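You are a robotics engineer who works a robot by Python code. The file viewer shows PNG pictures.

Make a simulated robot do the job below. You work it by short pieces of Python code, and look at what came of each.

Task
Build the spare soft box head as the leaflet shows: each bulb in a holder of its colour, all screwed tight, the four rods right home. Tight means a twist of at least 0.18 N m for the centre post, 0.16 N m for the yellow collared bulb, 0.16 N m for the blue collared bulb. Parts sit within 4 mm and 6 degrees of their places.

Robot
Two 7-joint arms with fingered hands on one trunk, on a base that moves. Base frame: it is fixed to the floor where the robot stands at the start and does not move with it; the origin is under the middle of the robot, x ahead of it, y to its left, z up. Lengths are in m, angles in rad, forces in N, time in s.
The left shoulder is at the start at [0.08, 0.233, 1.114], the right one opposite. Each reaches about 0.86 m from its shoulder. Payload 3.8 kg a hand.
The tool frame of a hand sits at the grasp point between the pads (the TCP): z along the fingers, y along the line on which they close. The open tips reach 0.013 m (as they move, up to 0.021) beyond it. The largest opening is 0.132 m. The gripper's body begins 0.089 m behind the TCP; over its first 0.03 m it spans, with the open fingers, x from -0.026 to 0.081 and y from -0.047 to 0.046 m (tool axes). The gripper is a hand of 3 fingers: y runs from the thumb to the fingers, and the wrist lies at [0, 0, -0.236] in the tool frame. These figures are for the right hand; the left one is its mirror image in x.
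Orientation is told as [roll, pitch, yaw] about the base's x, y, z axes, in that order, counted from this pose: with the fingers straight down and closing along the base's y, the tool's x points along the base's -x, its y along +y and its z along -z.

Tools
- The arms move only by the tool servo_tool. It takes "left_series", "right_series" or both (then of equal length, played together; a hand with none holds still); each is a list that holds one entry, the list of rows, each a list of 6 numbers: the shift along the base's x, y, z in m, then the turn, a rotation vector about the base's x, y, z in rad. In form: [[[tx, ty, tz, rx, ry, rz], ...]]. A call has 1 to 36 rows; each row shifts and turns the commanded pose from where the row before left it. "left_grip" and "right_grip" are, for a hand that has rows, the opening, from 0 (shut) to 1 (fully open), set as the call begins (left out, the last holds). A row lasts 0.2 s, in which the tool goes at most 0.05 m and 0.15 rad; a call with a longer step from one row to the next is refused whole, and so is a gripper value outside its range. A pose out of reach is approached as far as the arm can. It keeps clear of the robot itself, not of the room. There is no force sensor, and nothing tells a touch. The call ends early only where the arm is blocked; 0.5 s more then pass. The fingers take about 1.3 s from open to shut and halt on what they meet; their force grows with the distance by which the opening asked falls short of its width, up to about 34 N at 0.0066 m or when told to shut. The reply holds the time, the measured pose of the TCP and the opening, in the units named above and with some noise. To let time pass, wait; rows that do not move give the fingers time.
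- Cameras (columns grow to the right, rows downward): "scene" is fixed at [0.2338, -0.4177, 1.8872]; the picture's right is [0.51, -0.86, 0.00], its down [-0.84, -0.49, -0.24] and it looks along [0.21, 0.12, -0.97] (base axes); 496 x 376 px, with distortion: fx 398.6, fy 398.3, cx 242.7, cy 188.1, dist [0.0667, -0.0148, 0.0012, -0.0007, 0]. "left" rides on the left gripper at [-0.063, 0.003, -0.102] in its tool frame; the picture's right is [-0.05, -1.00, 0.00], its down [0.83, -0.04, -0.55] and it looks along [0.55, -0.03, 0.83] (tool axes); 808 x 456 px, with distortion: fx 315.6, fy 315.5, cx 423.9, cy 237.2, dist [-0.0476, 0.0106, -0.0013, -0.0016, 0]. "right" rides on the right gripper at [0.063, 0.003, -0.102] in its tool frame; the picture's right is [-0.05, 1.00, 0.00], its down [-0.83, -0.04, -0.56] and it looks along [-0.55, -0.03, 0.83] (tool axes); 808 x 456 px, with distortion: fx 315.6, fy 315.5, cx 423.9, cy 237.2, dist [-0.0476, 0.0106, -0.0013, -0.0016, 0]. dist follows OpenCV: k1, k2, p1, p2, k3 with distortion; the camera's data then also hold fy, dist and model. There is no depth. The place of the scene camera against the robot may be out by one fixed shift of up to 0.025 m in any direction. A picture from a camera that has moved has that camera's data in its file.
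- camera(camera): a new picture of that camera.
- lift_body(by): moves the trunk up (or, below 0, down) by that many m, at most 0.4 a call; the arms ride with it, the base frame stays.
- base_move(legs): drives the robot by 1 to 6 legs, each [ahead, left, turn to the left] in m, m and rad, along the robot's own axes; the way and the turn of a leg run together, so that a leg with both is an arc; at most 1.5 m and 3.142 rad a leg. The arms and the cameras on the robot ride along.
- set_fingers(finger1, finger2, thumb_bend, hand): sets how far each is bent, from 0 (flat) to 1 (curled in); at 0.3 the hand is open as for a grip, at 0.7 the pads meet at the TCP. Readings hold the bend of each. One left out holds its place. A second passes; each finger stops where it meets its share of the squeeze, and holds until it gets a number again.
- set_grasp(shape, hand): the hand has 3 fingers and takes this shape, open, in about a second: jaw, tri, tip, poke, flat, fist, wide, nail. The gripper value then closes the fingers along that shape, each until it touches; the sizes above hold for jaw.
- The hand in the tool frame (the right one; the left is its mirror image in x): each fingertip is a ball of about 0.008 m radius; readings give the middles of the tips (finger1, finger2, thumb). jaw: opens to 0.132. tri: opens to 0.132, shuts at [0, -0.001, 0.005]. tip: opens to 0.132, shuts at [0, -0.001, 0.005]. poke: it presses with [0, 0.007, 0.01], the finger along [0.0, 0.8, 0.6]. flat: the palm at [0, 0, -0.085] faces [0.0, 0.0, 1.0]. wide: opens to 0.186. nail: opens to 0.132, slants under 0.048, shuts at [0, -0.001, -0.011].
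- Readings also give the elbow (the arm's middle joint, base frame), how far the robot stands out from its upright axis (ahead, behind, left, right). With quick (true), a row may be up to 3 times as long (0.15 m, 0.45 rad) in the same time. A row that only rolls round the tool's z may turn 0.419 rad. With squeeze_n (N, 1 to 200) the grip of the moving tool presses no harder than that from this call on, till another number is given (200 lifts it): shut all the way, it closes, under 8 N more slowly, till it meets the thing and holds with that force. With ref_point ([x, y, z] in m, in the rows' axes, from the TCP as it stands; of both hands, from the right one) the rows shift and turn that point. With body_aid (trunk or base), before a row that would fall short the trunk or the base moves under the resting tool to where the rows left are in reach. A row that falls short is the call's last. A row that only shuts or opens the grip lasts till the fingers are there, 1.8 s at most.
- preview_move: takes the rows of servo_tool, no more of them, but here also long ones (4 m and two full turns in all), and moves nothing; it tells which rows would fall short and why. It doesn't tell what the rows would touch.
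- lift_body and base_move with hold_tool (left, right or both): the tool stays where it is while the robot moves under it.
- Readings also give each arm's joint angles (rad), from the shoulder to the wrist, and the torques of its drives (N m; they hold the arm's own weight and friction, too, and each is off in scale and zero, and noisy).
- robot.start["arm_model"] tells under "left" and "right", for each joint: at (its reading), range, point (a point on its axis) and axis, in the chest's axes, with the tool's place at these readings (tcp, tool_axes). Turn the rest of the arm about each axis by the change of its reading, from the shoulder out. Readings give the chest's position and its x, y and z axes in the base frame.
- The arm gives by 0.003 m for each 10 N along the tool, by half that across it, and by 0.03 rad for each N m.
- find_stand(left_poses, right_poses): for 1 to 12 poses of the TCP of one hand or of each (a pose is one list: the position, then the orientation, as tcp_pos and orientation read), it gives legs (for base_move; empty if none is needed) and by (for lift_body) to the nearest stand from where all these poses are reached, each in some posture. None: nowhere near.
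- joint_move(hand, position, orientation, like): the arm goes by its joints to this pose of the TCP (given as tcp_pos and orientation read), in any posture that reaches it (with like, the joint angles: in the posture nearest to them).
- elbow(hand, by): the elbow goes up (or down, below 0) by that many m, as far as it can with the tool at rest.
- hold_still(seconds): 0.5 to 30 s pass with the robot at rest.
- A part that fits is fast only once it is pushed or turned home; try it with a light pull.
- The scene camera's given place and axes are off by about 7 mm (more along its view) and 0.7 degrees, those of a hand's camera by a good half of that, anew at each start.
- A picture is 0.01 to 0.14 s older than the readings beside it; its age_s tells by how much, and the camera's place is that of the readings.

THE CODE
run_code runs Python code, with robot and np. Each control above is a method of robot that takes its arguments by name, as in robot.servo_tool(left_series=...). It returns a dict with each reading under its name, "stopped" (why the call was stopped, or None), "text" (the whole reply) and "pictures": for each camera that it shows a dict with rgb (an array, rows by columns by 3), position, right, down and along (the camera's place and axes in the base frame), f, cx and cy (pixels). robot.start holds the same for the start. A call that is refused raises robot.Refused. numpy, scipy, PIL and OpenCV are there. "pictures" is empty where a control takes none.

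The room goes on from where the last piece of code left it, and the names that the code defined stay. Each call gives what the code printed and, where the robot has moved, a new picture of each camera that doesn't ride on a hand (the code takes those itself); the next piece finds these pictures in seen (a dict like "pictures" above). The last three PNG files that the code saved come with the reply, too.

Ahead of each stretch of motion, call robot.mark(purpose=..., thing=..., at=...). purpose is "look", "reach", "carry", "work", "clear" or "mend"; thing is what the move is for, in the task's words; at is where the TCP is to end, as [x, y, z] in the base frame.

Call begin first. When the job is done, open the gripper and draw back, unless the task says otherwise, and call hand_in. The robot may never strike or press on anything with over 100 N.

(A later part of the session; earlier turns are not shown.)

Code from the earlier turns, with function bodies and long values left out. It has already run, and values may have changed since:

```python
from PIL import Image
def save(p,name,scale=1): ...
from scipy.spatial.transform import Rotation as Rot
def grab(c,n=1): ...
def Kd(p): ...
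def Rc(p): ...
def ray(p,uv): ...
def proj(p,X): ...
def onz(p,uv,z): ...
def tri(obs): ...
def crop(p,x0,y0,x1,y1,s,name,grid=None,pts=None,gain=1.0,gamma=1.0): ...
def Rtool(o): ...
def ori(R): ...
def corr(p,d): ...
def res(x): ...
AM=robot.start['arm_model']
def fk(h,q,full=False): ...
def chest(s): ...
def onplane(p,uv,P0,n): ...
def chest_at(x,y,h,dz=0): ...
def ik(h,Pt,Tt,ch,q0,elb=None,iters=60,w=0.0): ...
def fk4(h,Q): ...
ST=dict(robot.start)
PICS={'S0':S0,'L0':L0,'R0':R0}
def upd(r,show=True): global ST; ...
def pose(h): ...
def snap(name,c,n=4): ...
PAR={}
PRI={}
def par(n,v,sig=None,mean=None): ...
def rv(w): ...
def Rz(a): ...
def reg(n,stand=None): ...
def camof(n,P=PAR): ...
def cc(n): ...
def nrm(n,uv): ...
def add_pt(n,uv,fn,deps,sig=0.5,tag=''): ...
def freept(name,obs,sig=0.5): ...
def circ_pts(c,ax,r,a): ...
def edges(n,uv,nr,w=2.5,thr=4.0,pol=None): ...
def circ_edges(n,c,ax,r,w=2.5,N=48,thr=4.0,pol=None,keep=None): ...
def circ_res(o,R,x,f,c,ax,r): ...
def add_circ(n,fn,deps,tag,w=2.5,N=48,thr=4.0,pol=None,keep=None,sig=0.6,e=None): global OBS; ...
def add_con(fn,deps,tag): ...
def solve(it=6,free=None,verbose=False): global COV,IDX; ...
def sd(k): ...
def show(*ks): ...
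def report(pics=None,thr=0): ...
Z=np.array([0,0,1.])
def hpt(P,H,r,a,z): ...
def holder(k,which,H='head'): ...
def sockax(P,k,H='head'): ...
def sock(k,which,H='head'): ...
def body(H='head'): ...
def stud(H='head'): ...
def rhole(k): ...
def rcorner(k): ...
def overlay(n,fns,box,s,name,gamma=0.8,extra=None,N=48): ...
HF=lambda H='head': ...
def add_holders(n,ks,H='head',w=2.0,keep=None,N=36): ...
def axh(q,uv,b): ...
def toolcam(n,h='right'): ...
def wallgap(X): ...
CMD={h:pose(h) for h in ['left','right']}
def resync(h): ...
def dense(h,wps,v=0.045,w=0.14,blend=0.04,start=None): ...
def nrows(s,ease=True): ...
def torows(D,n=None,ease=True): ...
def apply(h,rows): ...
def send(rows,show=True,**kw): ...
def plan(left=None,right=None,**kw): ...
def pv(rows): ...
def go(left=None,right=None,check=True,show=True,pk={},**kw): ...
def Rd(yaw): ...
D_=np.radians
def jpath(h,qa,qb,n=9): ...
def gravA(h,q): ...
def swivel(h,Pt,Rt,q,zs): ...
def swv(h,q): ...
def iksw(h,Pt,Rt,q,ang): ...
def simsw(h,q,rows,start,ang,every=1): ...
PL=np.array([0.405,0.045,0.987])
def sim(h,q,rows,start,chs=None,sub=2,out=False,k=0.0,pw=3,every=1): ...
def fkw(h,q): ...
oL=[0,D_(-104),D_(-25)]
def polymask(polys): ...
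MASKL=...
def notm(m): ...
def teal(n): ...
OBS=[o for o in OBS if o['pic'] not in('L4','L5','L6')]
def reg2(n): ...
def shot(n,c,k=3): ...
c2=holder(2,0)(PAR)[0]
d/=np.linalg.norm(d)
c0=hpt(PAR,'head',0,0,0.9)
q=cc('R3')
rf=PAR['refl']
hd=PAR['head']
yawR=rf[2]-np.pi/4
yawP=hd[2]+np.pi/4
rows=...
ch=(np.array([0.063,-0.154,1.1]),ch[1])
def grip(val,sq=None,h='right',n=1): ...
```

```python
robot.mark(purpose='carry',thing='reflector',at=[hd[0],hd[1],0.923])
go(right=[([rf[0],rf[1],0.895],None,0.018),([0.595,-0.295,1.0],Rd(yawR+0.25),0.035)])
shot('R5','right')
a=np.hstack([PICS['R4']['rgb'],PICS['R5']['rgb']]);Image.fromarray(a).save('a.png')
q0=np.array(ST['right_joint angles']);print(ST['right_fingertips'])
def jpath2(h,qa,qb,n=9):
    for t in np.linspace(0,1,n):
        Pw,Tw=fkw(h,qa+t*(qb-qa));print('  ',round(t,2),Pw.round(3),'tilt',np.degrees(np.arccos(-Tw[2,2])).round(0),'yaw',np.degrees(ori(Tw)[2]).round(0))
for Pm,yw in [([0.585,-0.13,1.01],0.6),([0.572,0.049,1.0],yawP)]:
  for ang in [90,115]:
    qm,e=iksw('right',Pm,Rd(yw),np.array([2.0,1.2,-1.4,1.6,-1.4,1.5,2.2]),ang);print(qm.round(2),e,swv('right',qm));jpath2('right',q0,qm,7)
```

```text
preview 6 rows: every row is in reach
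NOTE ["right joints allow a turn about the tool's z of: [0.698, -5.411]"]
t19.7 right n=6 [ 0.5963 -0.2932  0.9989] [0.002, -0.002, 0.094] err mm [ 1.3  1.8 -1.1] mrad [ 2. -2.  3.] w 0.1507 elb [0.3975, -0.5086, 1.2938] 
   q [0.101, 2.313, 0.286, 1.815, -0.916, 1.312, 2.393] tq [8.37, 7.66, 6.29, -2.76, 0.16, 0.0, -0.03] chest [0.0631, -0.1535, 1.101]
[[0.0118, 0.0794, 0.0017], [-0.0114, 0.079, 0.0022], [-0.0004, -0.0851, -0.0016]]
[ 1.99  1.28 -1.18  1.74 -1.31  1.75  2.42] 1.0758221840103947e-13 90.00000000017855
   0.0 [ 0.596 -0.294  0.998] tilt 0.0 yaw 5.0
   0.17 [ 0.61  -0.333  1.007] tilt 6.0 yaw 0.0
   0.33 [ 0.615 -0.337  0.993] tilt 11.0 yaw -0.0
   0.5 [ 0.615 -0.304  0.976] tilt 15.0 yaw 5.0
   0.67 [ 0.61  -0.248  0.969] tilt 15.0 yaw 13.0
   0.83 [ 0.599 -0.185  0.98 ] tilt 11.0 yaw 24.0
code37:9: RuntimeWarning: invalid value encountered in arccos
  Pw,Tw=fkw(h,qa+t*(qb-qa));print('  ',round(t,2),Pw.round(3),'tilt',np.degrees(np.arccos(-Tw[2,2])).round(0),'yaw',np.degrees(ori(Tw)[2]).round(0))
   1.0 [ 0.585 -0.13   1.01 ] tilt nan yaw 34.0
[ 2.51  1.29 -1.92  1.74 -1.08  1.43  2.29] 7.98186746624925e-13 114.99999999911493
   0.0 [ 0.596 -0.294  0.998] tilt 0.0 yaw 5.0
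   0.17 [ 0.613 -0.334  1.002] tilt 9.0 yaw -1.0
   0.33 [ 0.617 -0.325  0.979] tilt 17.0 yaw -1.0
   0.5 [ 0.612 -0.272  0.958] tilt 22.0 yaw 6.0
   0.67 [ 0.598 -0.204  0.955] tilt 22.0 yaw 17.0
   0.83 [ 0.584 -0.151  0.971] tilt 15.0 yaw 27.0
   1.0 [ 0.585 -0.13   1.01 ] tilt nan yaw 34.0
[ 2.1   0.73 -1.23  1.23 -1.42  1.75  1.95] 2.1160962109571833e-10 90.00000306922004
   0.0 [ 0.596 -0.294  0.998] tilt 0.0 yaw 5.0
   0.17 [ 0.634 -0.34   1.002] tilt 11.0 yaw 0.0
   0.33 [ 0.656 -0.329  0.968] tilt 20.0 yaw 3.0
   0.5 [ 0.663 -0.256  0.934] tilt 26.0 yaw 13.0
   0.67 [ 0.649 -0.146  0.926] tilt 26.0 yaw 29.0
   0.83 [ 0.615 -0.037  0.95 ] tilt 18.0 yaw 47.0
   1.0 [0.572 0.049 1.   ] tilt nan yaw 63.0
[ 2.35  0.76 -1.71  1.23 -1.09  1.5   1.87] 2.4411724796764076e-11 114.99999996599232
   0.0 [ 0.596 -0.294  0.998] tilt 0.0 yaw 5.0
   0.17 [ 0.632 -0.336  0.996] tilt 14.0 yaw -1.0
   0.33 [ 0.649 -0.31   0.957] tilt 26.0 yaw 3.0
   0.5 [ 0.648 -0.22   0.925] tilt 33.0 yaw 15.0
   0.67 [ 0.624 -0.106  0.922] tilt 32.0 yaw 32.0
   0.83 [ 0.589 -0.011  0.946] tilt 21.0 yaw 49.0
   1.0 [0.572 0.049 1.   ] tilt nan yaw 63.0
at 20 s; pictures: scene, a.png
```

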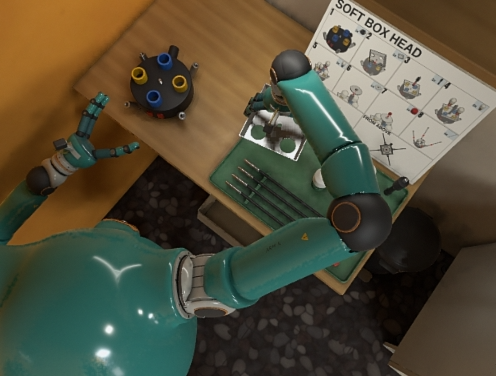

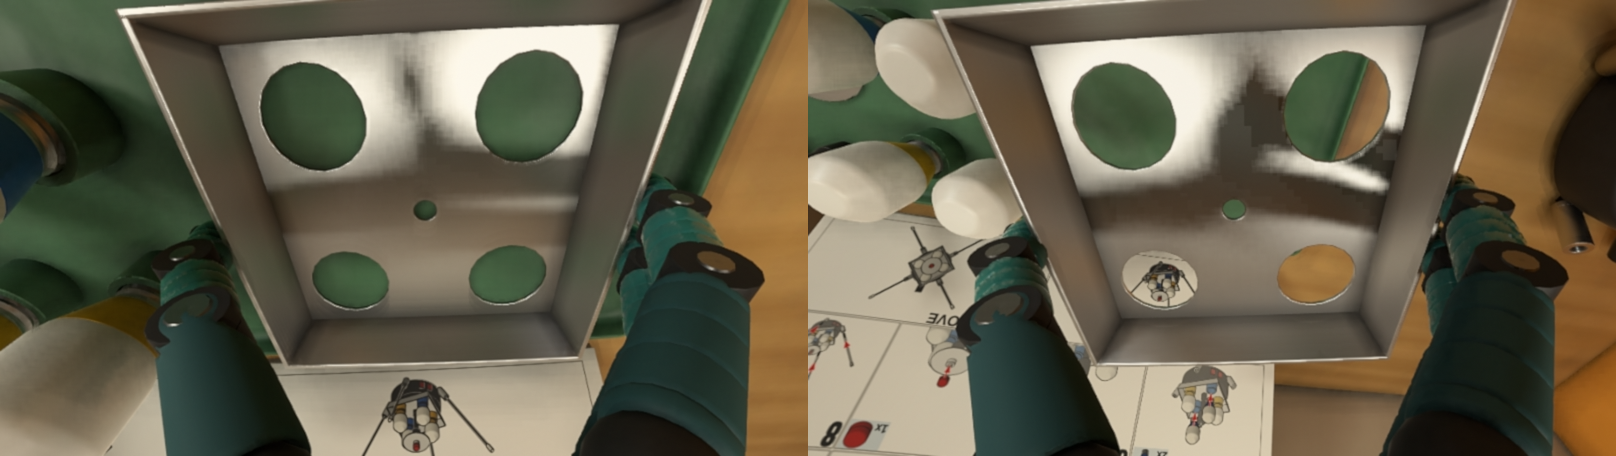

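```python
# leaflet plane from its picture corners
lf=[tri([(cc('S0'),np.array(a)),(cc(n),np.array(b))])[0] for a,n,b in [((284,96),'R1',(401.3,279)),((412,184.5),'R1',(151,159.5)),((378,151+0),'R1',(203,215))][:2]]
lf.append(tri([(cc('S0'),np.array((414,110.5))),(cc('R1'),np.array((151,301)))])[0]);lf=np.array(lf);print(lf.round(3))
nL=np.cross(lf[1]-lf[0],lf[2]-lf[0]);nL/=np.linalg.norm(nL);nL*=-np.sign(nL[0]);print(nL)
for k in ['bulbNL','bulbNR','bulbFL','bulbFR','posttop','postbase']: print(k,PAR[k].round(4))
pts=np.array([[x,y,z] for x in(-.074,0,.074) for y in(-.074,0,.074) for z in(-.01,.016)]+[[0,.095,.01],[0,-.095,.01]])
def clear(Pw,Tw):
    X=Pw+pts@Tw.T;b=PAR['bulbFL'];b2=PAR['bulbNL']
    return 'low',X[:,2].min().round(3),'leaf',((X-lf[0])@nL).min().round(3),'bulb',min(np.linalg.norm(X-(bb-[0,0,.02]),axis=1).min()-0.025 for bb in(b,b2)).round(3)
for Pm,yw,ang in [([0.57,-0.13,1.04],0.6,95),([0.56,-0.17,1.04],0.5,90)]:
    qm,e=iksw('right',Pm,Rd(yw),np.array([2.0,1.2,-1.4,1.6,-1.4,1.5,2.2]),ang);print(qm.round(2),e)
    for t in np.linspace(0,1,7):
        Pw,Tw=fkw('right',q0+t*(qm-q0));print('  ',Pw.round(3),np.degrees(np.arccos(min(1,-Tw[2,2]))).round(0),*clear(Pw,Tw))
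```

```text
[[ 0.728 -0.247  0.859]
 [ 0.689 -0.663  0.839]
 [ 0.779 -0.554  1.003]]
[-0.89134074  0.0628605   0.4489546 ]
bulbNL [ 0.5531 -0.4487  0.9421]
bulbNR [ 0.5423 -0.5222  0.9421]
bulbFL [ 0.6301 -0.4583  0.9421]
bulbFR [ 0.6195 -0.5329  0.9422]
posttop [ 0.6249 -0.6138  0.9827]
postbase [ 0.6249 -0.6138  0.8551]
[ 2.17  1.31 -1.33  1.75 -1.21  1.73  2.43] 1.0343754823204983e-11
   [ 0.596 -0.294  0.998] 0.0 low 0.982 leaf 0.094 bulb 0.073
   [ 0.608 -0.331  1.01 ] 6.0 low 0.985 leaf 0.088 bulb 0.054
   [ 0.611 -0.33   1.   ] 13.0 low 0.966 leaf 0.078 bulb 0.039
   [ 0.609 -0.294  0.987] 17.0 low 0.945 leaf 0.07 bulb 0.058
   [ 0.6   -0.236  0.987] 17.0 low 0.944 leaf 0.074 bulb 0.11
   [ 0.585 -0.176  1.005] 12.0 low 0.97 leaf 0.095 bulb 0.162
   [ 0.57 -0.13  1.04] 0.0 low 1.024 leaf 0.129 bulb 0.214
[ 2.05  1.42 -1.17  1.86 -1.22  1.78  2.54] 5.878033986844625e-14
   [ 0.596 -0.294  0.998] 0.0 low 0.982 leaf 0.094 bulb 0.073
   [ 0.602 -0.329  1.012] 5.0 low 0.989 leaf 0.095 bulb 0.06
   [ 0.6   -0.333  1.007] 10.0 low 0.977 leaf 0.092 bulb 0.049
   [ 0.595 -0.307  0.997] 13.0 low 0.961 leaf 0.088 bulb 0.057
   [ 0.587 -0.262  0.997] 14.0 low 0.959 leaf 0.092 bulb 0.092
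   [ 0.574 -0.212  1.011] 10.0 low 0.979 leaf 0.109 bulb 0.136
   [ 0.56 -0.17  1.04] 0.0 low 1.024 leaf 0.137 bulb 0.182
at 20 s; pictures: none, as the robot has not moved
```

```python
Pm=[0.56,-0.155,1.04];qm,e=iksw('right',Pm,Rd(0.55),np.array([2.0,1.2,-1.4,1.6,-1.4,1.5,2.2]),92)
r=upd(robot.joint_move(hand='right',position=Pm,orientation=[0,0,0.55],like=qm.round(3).tolist()))
CMD['right']=(np.array(Pm),Rd(0.55)) if not r['stopped'] else pose('right')
shot('R6','right');shot('L9','left');print(ST['right_fingertips'],swv('right',ST['right_joint angles']))
a=np.hstack([PICS['R5']['rgb'],PICS['R6']['rgb']]);Image.fromarray(a).save('a.png')
rows=plan(right=[([hd[0],hd[1],0.985],Rd(yawP)),([hd[0],hd[1],0.923],None)]);pv(rows)
```

```text
Traceback (most recent call last):
  File "code39", line 3, in <module>
    r=upd(robot.joint_move(hand='right',position=Pm,orientation=[0,0,0.55],like=qm.round(3).tolist()))
          ~~~~~~~~~~~~~~~~^^^^^^^^^^^^^^^^^^^^^^^^^^^^^^^^^^^^^^^^^^^^^^^^^^^^^^^^^^^^^^^^^^^^^^^^^^^
Refused: it found no way there; nothing moved
at 20 s; pictures: scene
```

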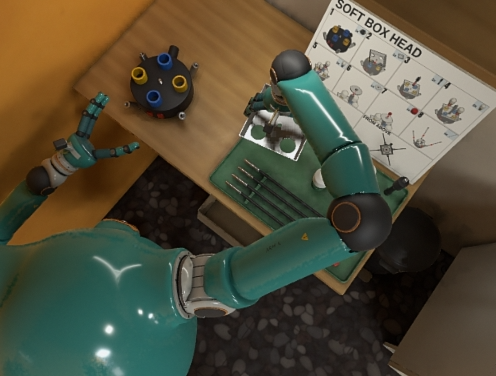

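```python
def elbow_sim(h,q,dz,out=True,steps=40):
    c,R=ch;q=np.array(q,float);p0,T0=fk(h,q);lim=np.array(AM[h]['range'])+np.array([.005,-.005]);z0=(c+R@fk(h,q,True)[2][3])[2];tr=[]
    for i in range(400):
        p,T,pts,axs=fk(h,q,True);J=np.vstack([np.cross(axs,p-pts).T,axs.T*0.3]);nv=np.linalg.svd(J)[2][-1]
        z=(c+R@pts[3])[2];z2=(c+R@fk(h,q+1e-4*nv,True)[2][3])[2]
        if i==0: nv*=np.sign((z2-z)*dz)
        else: nv*=np.sign(nv@prev)
        prev=nv
        if (z-z0)/dz>=1: break
        qn=q+0.03*nv
        for _ in range(2):
            p,T=fk(h,qn);qn=qn+np.linalg.pinv(J)@np.r_[p0-p,Rot.from_matrix(T0@T.T).as_rotvec()*0.3]
        if ((qn<lim[:,0])|(qn>lim[:,1])).any(): break
        q=qn
        if out and i%12==0: print('    ',q.round(2),round(z,3))
    return q,z
q0=np.array(ST['right_joint angles'])
for Pm in [[0.55,-0.28,1.0],[0.53,-0.27,0.99],[0.51,-0.25,0.99]]:
    R1_=Rd(0.35);rows=plan(right=[(Pm,R1_)])['right'];q1=sim('right',q0,rows,CMD['right'],k=0.06)[-1][0];print(Pm,q1.round(2),round(swv('right',q1)))
    z1=(ch[0]+ch[1]@fk('right',q1,True)[2][3])[2]
    for zt in [1.19,1.16]:
        q2,z=elbow_sim('right',q1,zt-z1,out=False)
        rows=torows(dense('right',[([hd[0],hd[1],0.985],Rd(yawP))],start=(np.array(Pm),R1_)))
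        print('  z',round(z,3),q2.round(2))
        for k in [0.03,0.08]:
            tr=sim('right',q2,rows,(np.array(Pm),R1_),k=k);print('     ',k,tr[-1][0].round(2),round(max(t[2] for t in tr),4))
```

```text
[0.55, -0.28, 1.0] [ 0.21  2.26  0.29  1.99 -0.95  1.34  2.3 ] 118
  z 1.201 [-1.13  2.06  1.83  1.95 -1.24  1.66  2.46]
      0.03 [-1.15 -0.4   2.56  2.51  2.86 -1.83  3.  ] 0.6383
      0.08 [ 1.71  0.81 -2.04  2.51  2.86  0.75  3.  ] 0.4799
  z 1.201 [-1.13  2.06  1.83  1.95 -1.24  1.66  2.46]
      0.03 [-1.15 -0.4   2.56  2.51  2.86 -1.83  3.  ] 0.6383
      0.08 [ 1.71  0.81 -2.04  2.51  2.86  0.75  3.  ] 0.4799
[0.53, -0.27, 0.99] [ 0.22  2.27  0.3   2.07 -0.96  1.3   2.37] 120
  z 1.201 [-1.13  2.07  1.82  2.03 -1.24  1.62  2.54]
      0.03 [ 2.68  0.57 -2.42  1.25  2.66 -1.17 -1.57] 0.4565
      0.08 [-1.15 -0.4  -2.56  2.51 -2.86  2.   -3.  ] 0.8233
  z 1.201 [-1.13  2.07  1.82  2.03 -1.24  1.62  2.54]
      0.03 [ 2.68  0.57 -2.42  1.25  2.66 -1.17 -1.57] 0.4565
      0.08 [-1.15 -0.4  -2.56  2.51 -2.86  2.   -3.  ] 0.8233
[0.51, -0.25, 0.99] [ 0.19  2.33  0.35  2.12 -0.92  1.25  2.43] 123
  z 1.2 [-1.14  2.11  1.86  2.08 -1.23  1.63  2.64]
      0.03 [-1.15 -0.4  -2.56  0.04 -2.86 -2.    3.  ] 0.9317
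      0.08 [ 2.57  0.98 -1.85  1.71 -0.9   1.35  2.12] 0.7226
  z 1.2 [-1.14  2.11  1.86  2.08 -1.23  1.63  2.64]
      0.03 [-1.15 -0.4  -2.56  0.04 -2.86 -2.    3.  ] 0.9317
      0.08 [ 2.57  0.98 -1.85  1.71 -0.9   1.35  2.12] 0.7226
at 20 s; pictures: none, as the robot has not moved
```

```python
for Pm in [[0.56,-0.34,1.01],[0.54,-0.36,1.01],[0.53,-0.39,1.01]]:
    R1_=Rd(0.2);rows=plan(right=[(Pm,R1_)])['right'];q1=sim('right',q0,rows,CMD['right'],k=0.06)[-1][0];print(Pm,q1.round(2),round(swv('right',q1)))
    z1=(ch[0]+ch[1]@fk('right',q1,True)[2][3])[2]
    for zt in [1.19,1.16]:
        q2,z=elbow_sim('right',q1,zt-z1,out=False)
        rows=torows(dense('right',[([hd[0],hd[1],0.985],Rd(yawP))],start=(np.array(Pm),R1_)))
        print('  z',round(z,3),q2.round(2))
        for k in [0.03,0.08]:
            tr=sim('right',q2,rows,(np.array(Pm),R1_),k=k);print('     ',k,tr[-1][0].round(2),round(max(t[2] for t in tr),4))
s=(np.array([hd[0],hd[1],0.97]),Rd(yawP));qh,_=iksw('right',*s,np.array([2.3,0.8,-1.7,1.2,-1.1,1.5,1.9]),115)
for tgt,zc in [([0.625,-0.614,0.96],1.06),([0.542,-0.522,0.92],1.04),([0.394,-0.578,0.86],1.06)]:
    rows=torows(dense('right',[([tgt[0],tgt[1],1.02],Rd(0.8)),(tgt,None),([tgt[0],tgt[1],zc],None),([hd[0],hd[1],1.07],Rd(2.5))],start=s))
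    sim('right',qh,rows,s,k=0.06,out=True,every=4);print()
```

```text
[0.56, -0.34, 1.01] [ 0.86  2.03 -0.23  2.01 -1.1   1.59  2.41] 101
  z 1.198 [ 2.95  1.96 -2.27  2.05 -1.27  1.7   2.46]
      0.03 [ 2.39  0.75 -1.82  1.26 -1.02  1.42  1.85] 0.0
      0.08 [ 2.29  0.76 -1.64  1.26 -1.15  1.51  1.89] 0.0
  z 1.198 [ 2.95  1.96 -2.27  2.05 -1.27  1.7   2.46]
      0.03 [ 2.39  0.75 -1.82  1.26 -1.02  1.42  1.85] 0.0
      0.08 [ 2.29  0.76 -1.64  1.26 -1.15  1.51  1.89] 0.0
[0.54, -0.36, 1.01] [ 0.79  2.39 -0.4   2.07 -0.87  1.28  2.19] 124
  z 1.189 [ 2.47  2.04 -1.76  2.13 -1.23  1.73  2.46]
      0.03 [ 2.26  0.77 -1.58  1.26 -1.2   1.54  1.91] 0.0
      0.08 [ 2.21  0.76 -1.5   1.26 -1.26  1.59  1.92] 0.0
  z 1.171 [ 2.95  2.07 -2.2   2.12 -1.29  1.8   2.48]
      0.03 [ 2.38  0.75 -1.79  1.26 -1.04  1.43  1.86] 0.0
      0.08 [ 2.28  0.77 -1.61  1.26 -1.17  1.52  1.9 ] 0.0
[0.53, -0.39, 1.01] [ 1.08  2.35 -0.65  2.12 -0.95  1.37  2.17] 117
  z 1.189 [ 2.23  2.14 -1.52  2.16 -1.21  1.73  2.37]
      0.03 [ 2.19  0.76 -1.45  1.26 -1.29  1.61  1.93] 0.0
      0.08 [ 2.17  0.76 -1.41  1.26 -1.32  1.63  1.94] 0.0
  z 1.16 [ 2.71  2.16 -1.94  2.15 -1.29  1.84  2.41]
      0.03 [ 2.32  0.76 -1.69  1.26 -1.12  1.49  1.88] 0.0
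      0.08 [ 2.24  0.77 -1.55  1.26 -1.22  1.56  1.92] 0.0
   [ 2.31  0.83 -1.71  1.36 -1.13  1.44  1.91] [ 0.506 -0.264  1.233] sw 114 gap 0.539 err 0.0
   [ 2.31  1.38 -1.7   1.81 -1.2   1.49  1.91] [ 0.497 -0.437  1.236] sw 107 gap 0.712 err 0.0
   [ 2.23  1.86 -1.62  1.91 -1.25  1.63  1.65] [ 0.422 -0.568  1.207] sw 97 gap 0.851 err 0.0
   [ 2.08  2.15 -1.53  1.68 -1.31  1.73  1.21] [ 0.345 -0.622  1.194] sw 93 gap 0.915 err 0.0
   [ 1.91  2.2  -1.48  1.39 -1.3   1.71  0.91] [ 0.33  -0.626  1.202] sw 97 gap 0.921 err 0.0
   [ 1.88  2.07 -1.18  1.68 -1.23  1.84  1.01] [ 0.365 -0.607  1.209] sw 90 gap 0.898 err 0.0
   [ 1.93  1.69 -1.05  1.8  -1.22  1.88  1.08] [ 0.458 -0.532  1.201] sw 86 gap 0.811 err 0.0
   [ 2.08  1.18 -1.11  1.6  -1.29  1.89  0.92] [ 0.523 -0.383  1.202] sw 85 gap 0.654 err 0.0
   [ 2.23  0.71 -1.23  1.1  -1.37  1.86  0.5 ] [ 0.502 -0.228  1.216] sw 90 gap 0.504 err 0.0

   [ 2.31  0.84 -1.71  1.37 -1.13  1.44  1.92] [ 0.506 -0.265  1.234] sw 114 gap 0.539 err 0.0
   [ 2.33  1.4  -1.69  1.9  -1.19  1.48  2.01] [ 0.493 -0.443  1.24 ] sw 107 gap 0.718 err 0.0
   [ 2.27  1.94 -1.6   2.1  -1.22  1.66  1.8 ] [ 0.401 -0.586  1.203] sw 95 gap 0.872 err 0.0
   [ 2.1   2.35 -1.49  1.96 -1.27  1.76  1.35] [ 0.285 -0.645  1.183] sw 90 gap 0.946 err 0.0
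   [ 1.95  2.34 -1.32  1.93 -1.2   1.77  1.31] [ 0.284 -0.64   1.203] sw 92 gap 0.941 err 0.0
   [ 1.92  1.91 -1.09  2.02 -1.13  1.8   1.34] [ 0.406 -0.581  1.207] sw 90 gap 0.866 err 0.0
   [ 2.03  1.34 -1.08  1.79 -1.23  1.86  1.17] [ 0.512 -0.432  1.2  ] sw 86 gap 0.705 err 0.0
   [ 2.2   0.79 -1.2   1.21 -1.36  1.86  0.6 ] [ 0.511 -0.252  1.213] sw 89 gap 0.526 err 0.0
   [ 2.23  0.71 -1.23  1.1  -1.37  1.86  0.5 ] [ 0.502 -0.228  1.216] sw 90 gap 0.504 err 0.0

   [ 2.31  0.84 -1.71  1.39 -1.13  1.44  1.94] [ 0.506 -0.264  1.235] sw 114 gap 0.539 err 0.0
   [ 2.36  1.39 -1.68  2.04 -1.18  1.45  2.14] [ 0.492 -0.44   1.246] sw 107 gap 0.715 err 0.0
   [ 2.33  2.   -1.55  2.39 -1.14  1.65  2.02] [ 0.386 -0.598  1.2  ] sw 94 gap 0.886 err 0.0
   [ 2.96  2.56 -1.99  2.5  -1.39  2.    1.77] [ 0.302 -0.638  1.046] sw 62 gap 0.936 err 0.0964
   [ 2.96  2.56 -2.56  2.31 -1.87  2.    1.55] [ 0.305 -0.632  1.03 ] sw 77 gap 0.93 err 0.1586
   [ 2.96  0.67  2.03  2.14 -2.86 -0.79 -3.  ] [ 0.394 -0.295  1.386] sw -150 gap 0.584 err 0.0753
   [ 2.96  0.41  2.31  2.02 -2.86 -1.06 -3.  ] [ 0.361 -0.213  1.38 ] sw -146 gap 0.507 err 0.0945
   [ 2.96  0.16  2.56  1.68 -2.67 -1.38 -3.  ] [ 0.317 -0.142  1.357] sw -139 gap 0.442 err 0.0951
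   [ 2.96 -0.15  2.56  1.27 -2.39 -1.65 -3.  ] [ 0.255 -0.079  1.312] sw -122 gap 0.388 err 0.0939
   [ 2.96 -0.4   2.56  2.51 -2.04 -0.73 -3.  ] [ 0.203 -0.046  1.262] sw -116 gap 0.362 err 0.3999
at 20 s; pictures: none, as the robot has not moved
```

```python
robot.mark(purpose='carry',thing='reflector',at=[hd[0],hd[1],0.923])
go(right=[([0.535,-0.38,1.01],Rd(0.25))])
q1=np.array(ST['right_joint angles']);z1=(ch[0]+ch[1]@fk('right',q1,True)[2][3])[2];print(z1)
for zt in [1.22,1.2,1.185,1.17]:
    q2,z=elbow_sim('right',q1,zt-z1,out=False);print(zt,round(z,3),q2.round(2))
rows=plan(right=[([hd[0],hd[1],0.985],Rd(yawP))]);pv(rows)
```

```text
preview 4 rows: every row is in reach
NOTE ["right joints allow a turn about the tool's z of: [0.524, -5.411]"]
t21.3 right n=4 [ 0.5374 -0.3787  1.0088] [0.003, -0.003, 0.248] err mm [ 2.4  1.3 -1.2] mrad [ 4. -2. -2.] w 0.1505 elb [0.4014, -0.609, 1.1098] 
   q [0.311, 1.606, 0.648, 2.058, -1.295, 2.019, 2.466] tq [5.37, 11.75, 6.72, -1.03, 0.16, -0.09, 0.01] chest [0.0635, -0.1531, 1.0995]
1.1085251901481301
1.22 1.109 [ 0.31  1.61  0.65  2.06 -1.3   2.02  2.47]
1.2 1.109 [ 0.31  1.61  0.65  2.06 -1.3   2.02  2.47]
1.185 1.109 [ 0.31  1.61  0.65  2.06 -1.3   2.02  2.47]
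1.17 1.109 [ 0.31  1.61  0.65  2.06 -1.3   2.02  2.47]
preview 11 rows: right hand would fall short: row 7, 8, 9, 10, 11 (row 7: joint 2 at its end (1 is at the shoulder); short by 0.011 m and 0.017 rad; another posture of the arm reaches the last pose; with body_aid the robot looks for a place from which the rows are in reach)
at 21 s; pictures: scene
```

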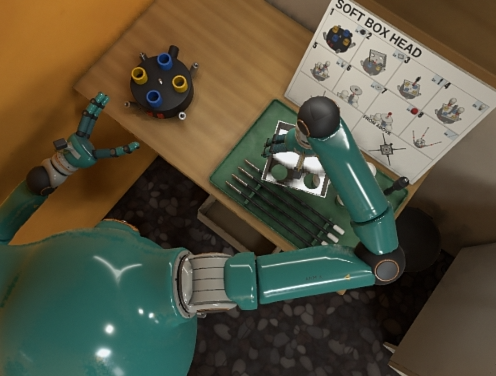

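```python
def pvq(rows):
    n=len(rows['right']);t=robot.preview_move(right_series=[np.round(rows['right'],6).tolist()])['text'];return n,' | '.join(l for l in t.split('\n') if 'fingertips' not in l)[:110]
end=([hd[0],hd[1],0.98],Rd(yawP))
def tl(yaw,ang,az): return rv(D_(ang)*np.array([np.sin(az),-np.cos(az),0]))@Rd(yaw)
for nm,wp in [('low',[([0.56,-0.31,0.97],Rd(0.3)),end]),('low2',[([0.56,-0.31,0.95],Rd(0.3)),([0.57,-0.15,0.945],Rd(0.7)),end]),('fwd',[([0.60,-0.33,0.98],Rd(0.3)),([0.61,-0.2,0.96],Rd(0.6)),end]),
  ('tilt',[([0.58,-0.27,0.98],tl(0.3,10,1.0)),([0.58,-0.13,0.98],tl(0.7,8,1.2)),end]),('high',[([0.57,-0.25,1.03],Rd(0.4)),end]),('back',[([0.52,-0.25,0.97],Rd(0.4)),end])]:
    for v in [0.045,0.025]:
        print(nm,v,pvq(plan(right=wp,v=v)))
```

```text
low 0.045 (11, 'right hand would fall short: row 7, 8, 9, 10, 11 (row 7: joint 2 at its end (1 is at the shoulder); short by 0')
low 0.025 (19, 'right hand would fall short: row 12, 13, 14, 15, 16, 17, 18, 19 (row 12: joint 2 at its end (1 is at the shoul')
low2 0.045 (12, 'right hand would fall short: row 8, 9, 10, 11, 12 (row 8: joint 2 at its end (1 is at the shoulder); short by ')
low2 0.025 (20, 'right hand would fall short: row 13, 14, 15, 16, 17, 18, 19, 20 (row 13: joint 2 at its end (1 is at the shoul')
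fwd 0.045 (12, 'right hand would fall short: row 8, 9, 10, 11, 12 (row 8: joint 2 at its end (1 is at the shoulder); short by ')
fwd 0.025 (20, 'right hand would fall short: row 13, 14, 15, 16, 17, 18, 19, 20 (row 13: joint 2 at its end (1 is at the shoul')
tilt 0.045 (11, 'right hand would fall short: row 8, 9, 10, 11 (row 8: joint 2 at its end (1 is at the shoulder); short by 0.03')
tilt 0.025 (19, 'right hand would fall short: row 13, 14, 15, 16, 17, 18, 19 (row 13: joint 2 at its end (1 is at the shoulder)')
high 0.045 (11, 'right hand would fall short: row 7, 8, 9, 10, 11 (row 7: joint 2 at its end (1 is at the shoulder); short by 0')
high 0.025 (19, 'right hand would fall short: row 12, 13, 14, 15, 16, 17, 18, 19 (row 12: joint 2 at its end (1 is at the shoul')
back 0.045 (11, 'right hand would fall short: row 7, 8, 9, 10, 11 (row 7: joint 2 at its end (1 is at the shoulder); short by 0')
back 0.025 (19, 'right hand would fall short: row 13, 14, 15, 16, 17, 18, 19 (row 13: joint 2 at its end (1 is at the shoulder)')
at 21 s; pictures: scene
```

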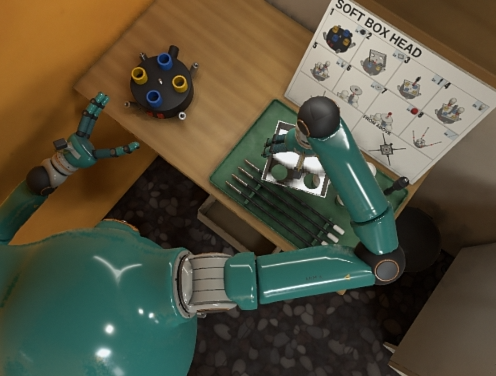

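```python
QR={h:np.array(robot.start[h+'_joint angles']) for h in['left','right']}
def sim(h,q,rows,start,chs=None,sub=2,out=False,k=0.0,ref=None,every=1,Wt=None):
    c,R=chs or ch;q=np.array(q,float);P_,R_=start;lim0=np.array(AM[h]['range']);lim=lim0+np.array([.005,-.005]);tr=[]
    ref=QR[h] if ref is None else ref;Wt=np.ones(7) if Wt is None else Wt
    for i,r in enumerate(rows):
        for _k in range(sub):
            P_=P_+r[:3]/sub;R_=rv(np.array(r[3:])/sub)@R_
            for it in range(3):
                p,T,pts,axs=fk(h,q,True)
                e=np.r_[R.T@(P_-c)-p,Rot.from_matrix(R.T@R_@T.T).as_rotvec()*0.3]
                J=np.vstack([np.cross(axs,p-pts).T,axs.T*0.3]);fr=np.ones(7,bool);dq=np.zeros(7)
                z=-k*(q-ref)*Wt*(it==0)
                for _ in range(4):
                    Jf=J[:,fr];dq[fr]=z[fr]+Jf.T@np.linalg.solve(Jf@Jf.T+1e-5*np.eye(6),e-J[:,~fr]@dq[~fr]-Jf@z[fr])
                    bad=((q+dq<lim[:,0])|(q+dq>lim[:,1]))&fr
                    if not bad.any(): break
                    dq[bad]=np.clip(q+dq,lim[:,0],lim[:,1])[bad]-q[bad];fr&=~bad
                q=q+dq
        p,T,pts,axs=fk(h,q,True);el=c+R@pts[3];tr.append((q.copy(),el,np.linalg.norm(c+R@p-P_)))
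        if out and (i%every==0 or i==len(rows)-1): print('  ',q.round(2),el.round(3),'sw',round(swv(h,q)),'gap',round(wallgap(el),3),'err',round(tr[-1][2],4))
    return tr
MV=[('right',[1.044,2.121,0.175,1.995,-0.707,2.002,2.377],[0.735,2.168,-0.096,1.995,-0.96,1.55,2.475],6),
('right',[0.742,2.169,-0.098,1.993,-0.958,1.552,2.473],[-0.054,2.288,0.211,1.805,-0.977,1.124,2.555],5),
('right',[-0.054,2.288,0.211,1.805,-0.977,1.124,2.555],[-0.25,2.335,0.241,1.817,-0.988,0.942,2.559],4),
('right',[-0.246,2.334,0.239,1.817,-0.99,0.944,2.559],[0.101,2.313,0.286,1.815,-0.916,1.312,2.393],6),
('right',[0.101,2.313,0.286,1.815,-0.916,1.312,2.393],[0.311,1.606,0.648,2.058,-1.295,2.019,2.466],4),
('left',[2.14,0.7,-1.107,1.895,-1.911,1.592,-0.25],[2.15,0.51,-1.18,1.836,-2.059,1.536,-0.183],3),
('left',[1.714,0.148,-0.648,1.822,-2.59,1.998,-0.621],[1.531,0.41,-0.948,2.14,-2.766,1.452,-0.578],5),
('left',[1.36,0.25,-0.78,2.13,-2.86,1.53,-0.83],[1.093,0.476,-0.808,2.204,-2.805,0.73,-1.04],5)]
for h,qa,qb,n in MV:
    rows=torows(dense(h,[fkw(h,qb)],start=fkw(h,qa)),n);print(h,'start',round(swv(h,qa),1),'real',round(swv(h,qb),1))
    for nm,ref in [('init',QR[h]),('callstart',np.array(qa))]:
        print('    ',nm,[round(float(swv(h,sim(h,qa,rows,fkw(h,qa),k=k,ref=ref)[-1][0])),1) for k in (0,0.03,0.1,0.3,0.6,1)])
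```

```text
right start 85.8 real 107.9
     init [91.8, 91.9, 92.4, 94.9, 95.7, 95.7]
     callstart [91.8, 91.9, 92.4, 94.9, 95.8, 95.7]
right start 107.7 real 128.2
     init [127.8, 127.8, 128.1, 128.9, 129.2, 127.1]
     callstart [127.8, 128.6, 129.8, 131.3, 131.7, 131.7]
right start 128.2 real 135.2
     init [134.8, 135.3, 136.0, 136.5, 136.6, 136.3]
     callstart [134.8, 134.8, 134.8, 134.8, 134.9, 134.9]
right start 135.1 real 122.8
     init [122.8, 123.7, 124.5, 125.0, 125.1, 125.0]
     callstart [122.8, 122.8, 122.7, 122.5, 122.3, 122.2]
right start 122.8 real 70.3
     init [131.0, 119.4, 114.1, 115.3, 115.3, 118.0]
     callstart [131.0, 130.5, 129.7, 129.6, 130.7, 126.9]
left start 90.4 real 92.7
     init [92.8, 91.4, 89.0, 85.9, 85.3, 85.4]
     callstart [92.8, 92.8, 92.8, 92.8, 92.8, 92.8]
left start 49.6 real 61.9
     init [51.7, 61.6, 74.4, 81.6, 81.3, 81.1]
     callstart [51.7, 51.7, 51.7, 51.8, 51.9, 51.9]
left start 45.8 real 47.3
     init [46.6, 49.1, 51.8, 51.8, 51.8, 51.8]
     callstart [46.6, 46.8, 47.1, 47.8, 48.3, 48.5]
at 21 s; pictures: none, as the robot has not moved
```

```python
q0=np.array(ST['right_joint angles'])
for Pm,yw,ang in [([0.565,-0.28,1.0],0.35,80),([0.565,-0.22,1.0],0.45,80),([0.57,-0.15,1.0],0.6,85)]:
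    qm,e=iksw('right',Pm,Rd(yw),np.array([1.6,1.4,-0.9,1.9,-1.4,1.7,2.4]),ang);print(qm.round(2),e)
    for t in np.linspace(0,1,7):
        Pw,Tw=fkw('right',q0+t*(qm-q0));print('  ',Pw.round(3),np.degrees(np.arccos(min(1,-Tw[2,2]))).round(0),*clear(Pw,Tw))
shot('R6','right');a=np.hstack([PICS['R5']['rgb'],PICS['R6']['rgb']]);Image.fromarray(a).save('a.png')
```

```text
[ 1.28  1.62 -0.42  2.01 -1.3   1.87  2.53] 1.2570430077650966e-12
   [ 0.537 -0.379  1.011] 1.0 low 0.994 leaf 0.139 bulb 0.047
   [ 0.542 -0.36   1.005] 1.0 low 0.988 leaf 0.131 bulb 0.044
   [ 0.548 -0.341  1.001] 2.0 low 0.983 leaf 0.125 bulb 0.047
   [ 0.552 -0.323  0.999] 2.0 low 0.98 leaf 0.12 bulb 0.054
   [ 0.557 -0.307  0.998] 1.0 low 0.98 leaf 0.116 bulb 0.062
   [ 0.561 -0.292  0.998] 1.0 low 0.981 leaf 0.114 bulb 0.069
   [ 0.565 -0.28   1.   ] 0.0 low 0.984 leaf 0.112 bulb 0.077
[ 1.57  1.47 -0.7   1.97 -1.34  1.87  2.55] 1.0112617620901694e-12
   [ 0.537 -0.379  1.011] 1.0 low 0.994 leaf 0.139 bulb 0.047
   [ 0.544 -0.353  1.001] 2.0 low 0.981 leaf 0.127 bulb 0.04
   [ 0.551 -0.325  0.994] 4.0 low 0.972 leaf 0.118 bulb 0.045
   [ 0.556 -0.296  0.991] 4.0 low 0.968 leaf 0.113 bulb 0.062
   [ 0.56  -0.268  0.991] 4.0 low 0.969 leaf 0.11 bulb 0.08
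   [ 0.562 -0.242  0.994] 2.0 low 0.974 leaf 0.11 bulb 0.1
   [ 0.565 -0.22   1.   ] 0.0 low 0.984 leaf 0.113 bulb 0.121
[ 1.84  1.32 -1.    1.85 -1.35  1.8   2.47] 3.4345935480084566e-11
   [ 0.537 -0.379  1.011] 1.0 low 0.994 leaf 0.139 bulb 0.047
   [ 0.548 -0.345  0.995] 5.0 low 0.972 leaf 0.12 bulb 0.036
   [ 0.557 -0.304  0.985] 8.0 low 0.957 leaf 0.107 bulb 0.053
   [ 0.563 -0.26   0.98 ] 9.0 low 0.951 leaf 0.1 bulb 0.079
   [ 0.565 -0.217  0.982] 8.0 low 0.953 leaf 0.1 bulb 0.115
   [ 0.567 -0.18   0.988] 5.0 low 0.964 leaf 0.104 bulb 0.15
   [ 0.57 -0.15  1.  ] 0.0 low 0.984 leaf 0.11 bulb 0.18
at 21 s; pictures: a.png
```

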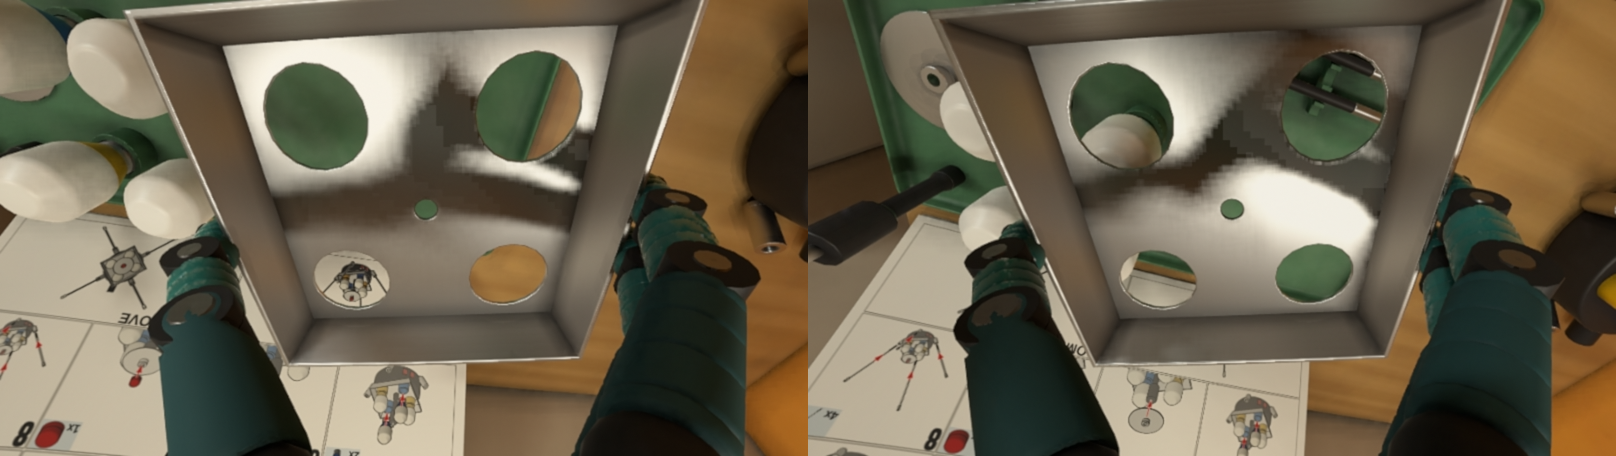

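```python
Pm=[0.565,-0.2,1.01];qm,e=iksw('right',Pm,Rd(0.5),np.array([1.6,1.4,-0.9,1.9,-1.4,1.7,2.4]),84);print(qm.round(2))
r=upd(robot.joint_move(hand='right',position=Pm,orientation=[0,0,0.5],like=qm.round(3).tolist()))
CMD['right']=(np.array(Pm),Rd(0.5)) if not r['stopped'] else pose('right')
print(ST['right_fingertips'],swv('right',ST['right_joint angles']))
rows=plan(right=[([hd[0],hd[1],0.975],Rd(yawP)),([hd[0],hd[1],0.923],None)]);pv(rows)
```

```text
[ 1.75  1.46 -0.89  1.93 -1.3   1.83  2.52]
t 24.8 stopped None
  left [0.4037, 0.044, 0.9871] [-3.134, -1.325, 2.698] w 0.132 elb [-0.064, 0.2312, 0.815] 
    q [0.433, 0.595, -0.414, 2.381, -2.423, 0.237, -1.686] tq [5.13, 1.69, 1.82, 3.87, -0.04, -0.5, -0.08]
  right [0.5654, -0.1995, 1.0117] [-0.001, -0.005, 0.497] w 0.1505 elb [0.5048, -0.4822, 1.1579] 
    q [1.71, 1.445, -0.845, 1.934, -1.318, 1.845, 2.525] tq [9.84, 3.49, 5.94, -1.11, 0.14, -0.06, -0.09]
[[0.0118, 0.0794, 0.0017], [-0.0114, 0.079, 0.0022], [-0.0004, -0.0851, -0.0016]] 82.58797797546329
preview 8 rows: every row is in reach
at 25 s; pictures: scene
```

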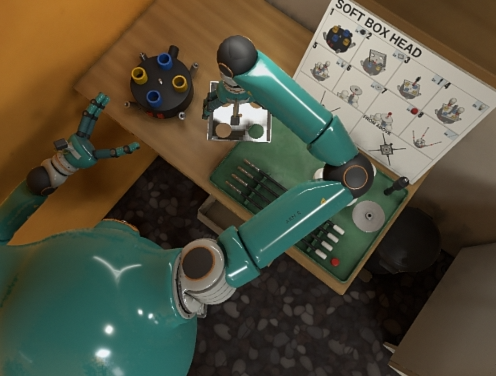

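```python
def mountR(right,along):
    z=np.array(along)/np.linalg.norm(along);x=np.array(right)-z*(z@right);x/=np.linalg.norm(x);return np.array([x,np.cross(z,x),z]).T
MNT=dict(right=(np.array([0.063,0.003,-0.1017]),mountR(np.array([-0.052,0.9986,0]),[-0.554,-0.028,0.832])),left=(np.array([-0.063,0.003,-0.1017]),mountR(np.array([-0.052,-0.9986,0]),[0.554,-0.028,0.832])))
def toolof(n,P=PAR):
    p=PICS[n];d=P['pic_'+n];o=p['position']+p['R']@d[:3];R=p['R']@rv(d[3:]);m,M=MNT[p['cam']]
    T=R@M.T;return o-T@m,T
def tie(n):
    # the TCP reading is a second, independent measure of where the hand was
    P0,R0_=PICS[n]['tcp']
    def f(P):
        t,T=toolof(n,P);E=T@R0_.T;return np.r_[(t-P0)/0.0008,np.array([E[2,1],E[0,2],E[1,0]])/0.0015]
    add_con(f,['pic_'+n],'tie'+n)
for n in PICS:
    if 'tcp' in PICS[n]: tie(n)
_shot=shot
def shot(n,c,k=3):
    global OBS
    OBS=[o for o in OBS if o['pic']!=n and o['tag']!='tie'+n]
    p=_shot(n,c,k)
    if c!='scene': tie(n)
    return p
FL=np.diag([-1.,1,-1])
def inhand(n,key):
    def f(P):
        t,T=toolof(n,P);d=P[key];return t+T@d[:3],T@FL@rv(d[3:])
    return f
def rholeH(n,key,k):
    g=inhand(n,key)
    def f(P):
        o,R=g(P)
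        if k<0: return o,R[:,2],P['rf'][2]
        a=np.pi/4+k*np.pi/2;return o+R@np.array([np.cos(a),np.sin(a),0])*P['hd'][1],R[:,2],P['rf'][1]
    return f
def fit_refl(n,key,ws=(6,3,1.5)):
    for w in ws:
        for k in [0,1,2,3,-1]: add_circ(n,rholeH(n,key,k),[key,'rf','hd'],f'rh{k}',w=w,N=24 if k>=0 else 10,thr=3)
        solve(4,free=[key])
shot('R7','right')
par('rih7',[0,0,0.0145,0,0,0],[.01]*3+[.1]*3);fit_refl('R7','rih7');show('rih7');report(['R7'])
d=PAR['rih7'];Rt=Rd(yawP)
def tool_for(key,Pobj,Robj):
    d=PAR[key];T=Robj@rv(d[3:]).T@FL;return np.array(Pobj)-T@d[:3],T
Pt,Tt=tool_for('rih7',[hd[0],hd[1],0.9353+0.012],Rz(hd[2]+np.pi/4));print(Pt,ori(Tt))
go(right=[(Pt+[0,-0.06,0.025],Rd(yawP-0.1)),(Pt,Tt,0.03)])
shot('R8','right');shot('L10','left');print(ST['right_fingertips'])
overlay('R8',HF()+[rholeH('R8','rih7',k) for k in range(-1,4)],(100,0,750,400),2.5,'a.png',gamma=1,N=24);crop(PICS['L10'],200,60,520,330,5,'b.png')
```

```text
rih7 [ 0.0004 -0.002   0.0145 -0.0011 -0.0002 -0.0044] +- [0.05 0.05 0.09 2.05 1.8  0.85]
R7 rh0 24 0.23
R7 rh1 24 0.63
R7 rh2 24 0.48
R7 rh3 24 0.31
R7 rh-1 10 0.48
[0.57007207 0.05000912 0.96179571] [1.09634103e-03 2.15321246e-04 1.10800969e+00]
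preview 8 rows: every row is in reach
NOTE ["right joints allow a turn about the tool's z of: [1.047, -4.887]"]
t26.9 right n=8 [0.5684 0.0495 0.9611] [0.003, 0.003, 1.109] err mm [-1.7 -0.5 -0.7] mrad [-2.  3.  1.] w 0.1439 elb [0.5228, -0.2422, 1.1438] 
   q [1.984, 0.714, -1.155, 1.278, -1.524, 1.747, 1.97] tq [18.76, 4.39, 7.45, -0.21, 0.01, -0.05, 0.0] chest [0.0623, -0.1533, 1.1018]
[[0.0112, 0.0778, 0.0019], [-0.0118, 0.077, 0.0014], [-0.0001, -0.0864, -0.0026]]
at 27 s; pictures: scene, a.png, b.png
```

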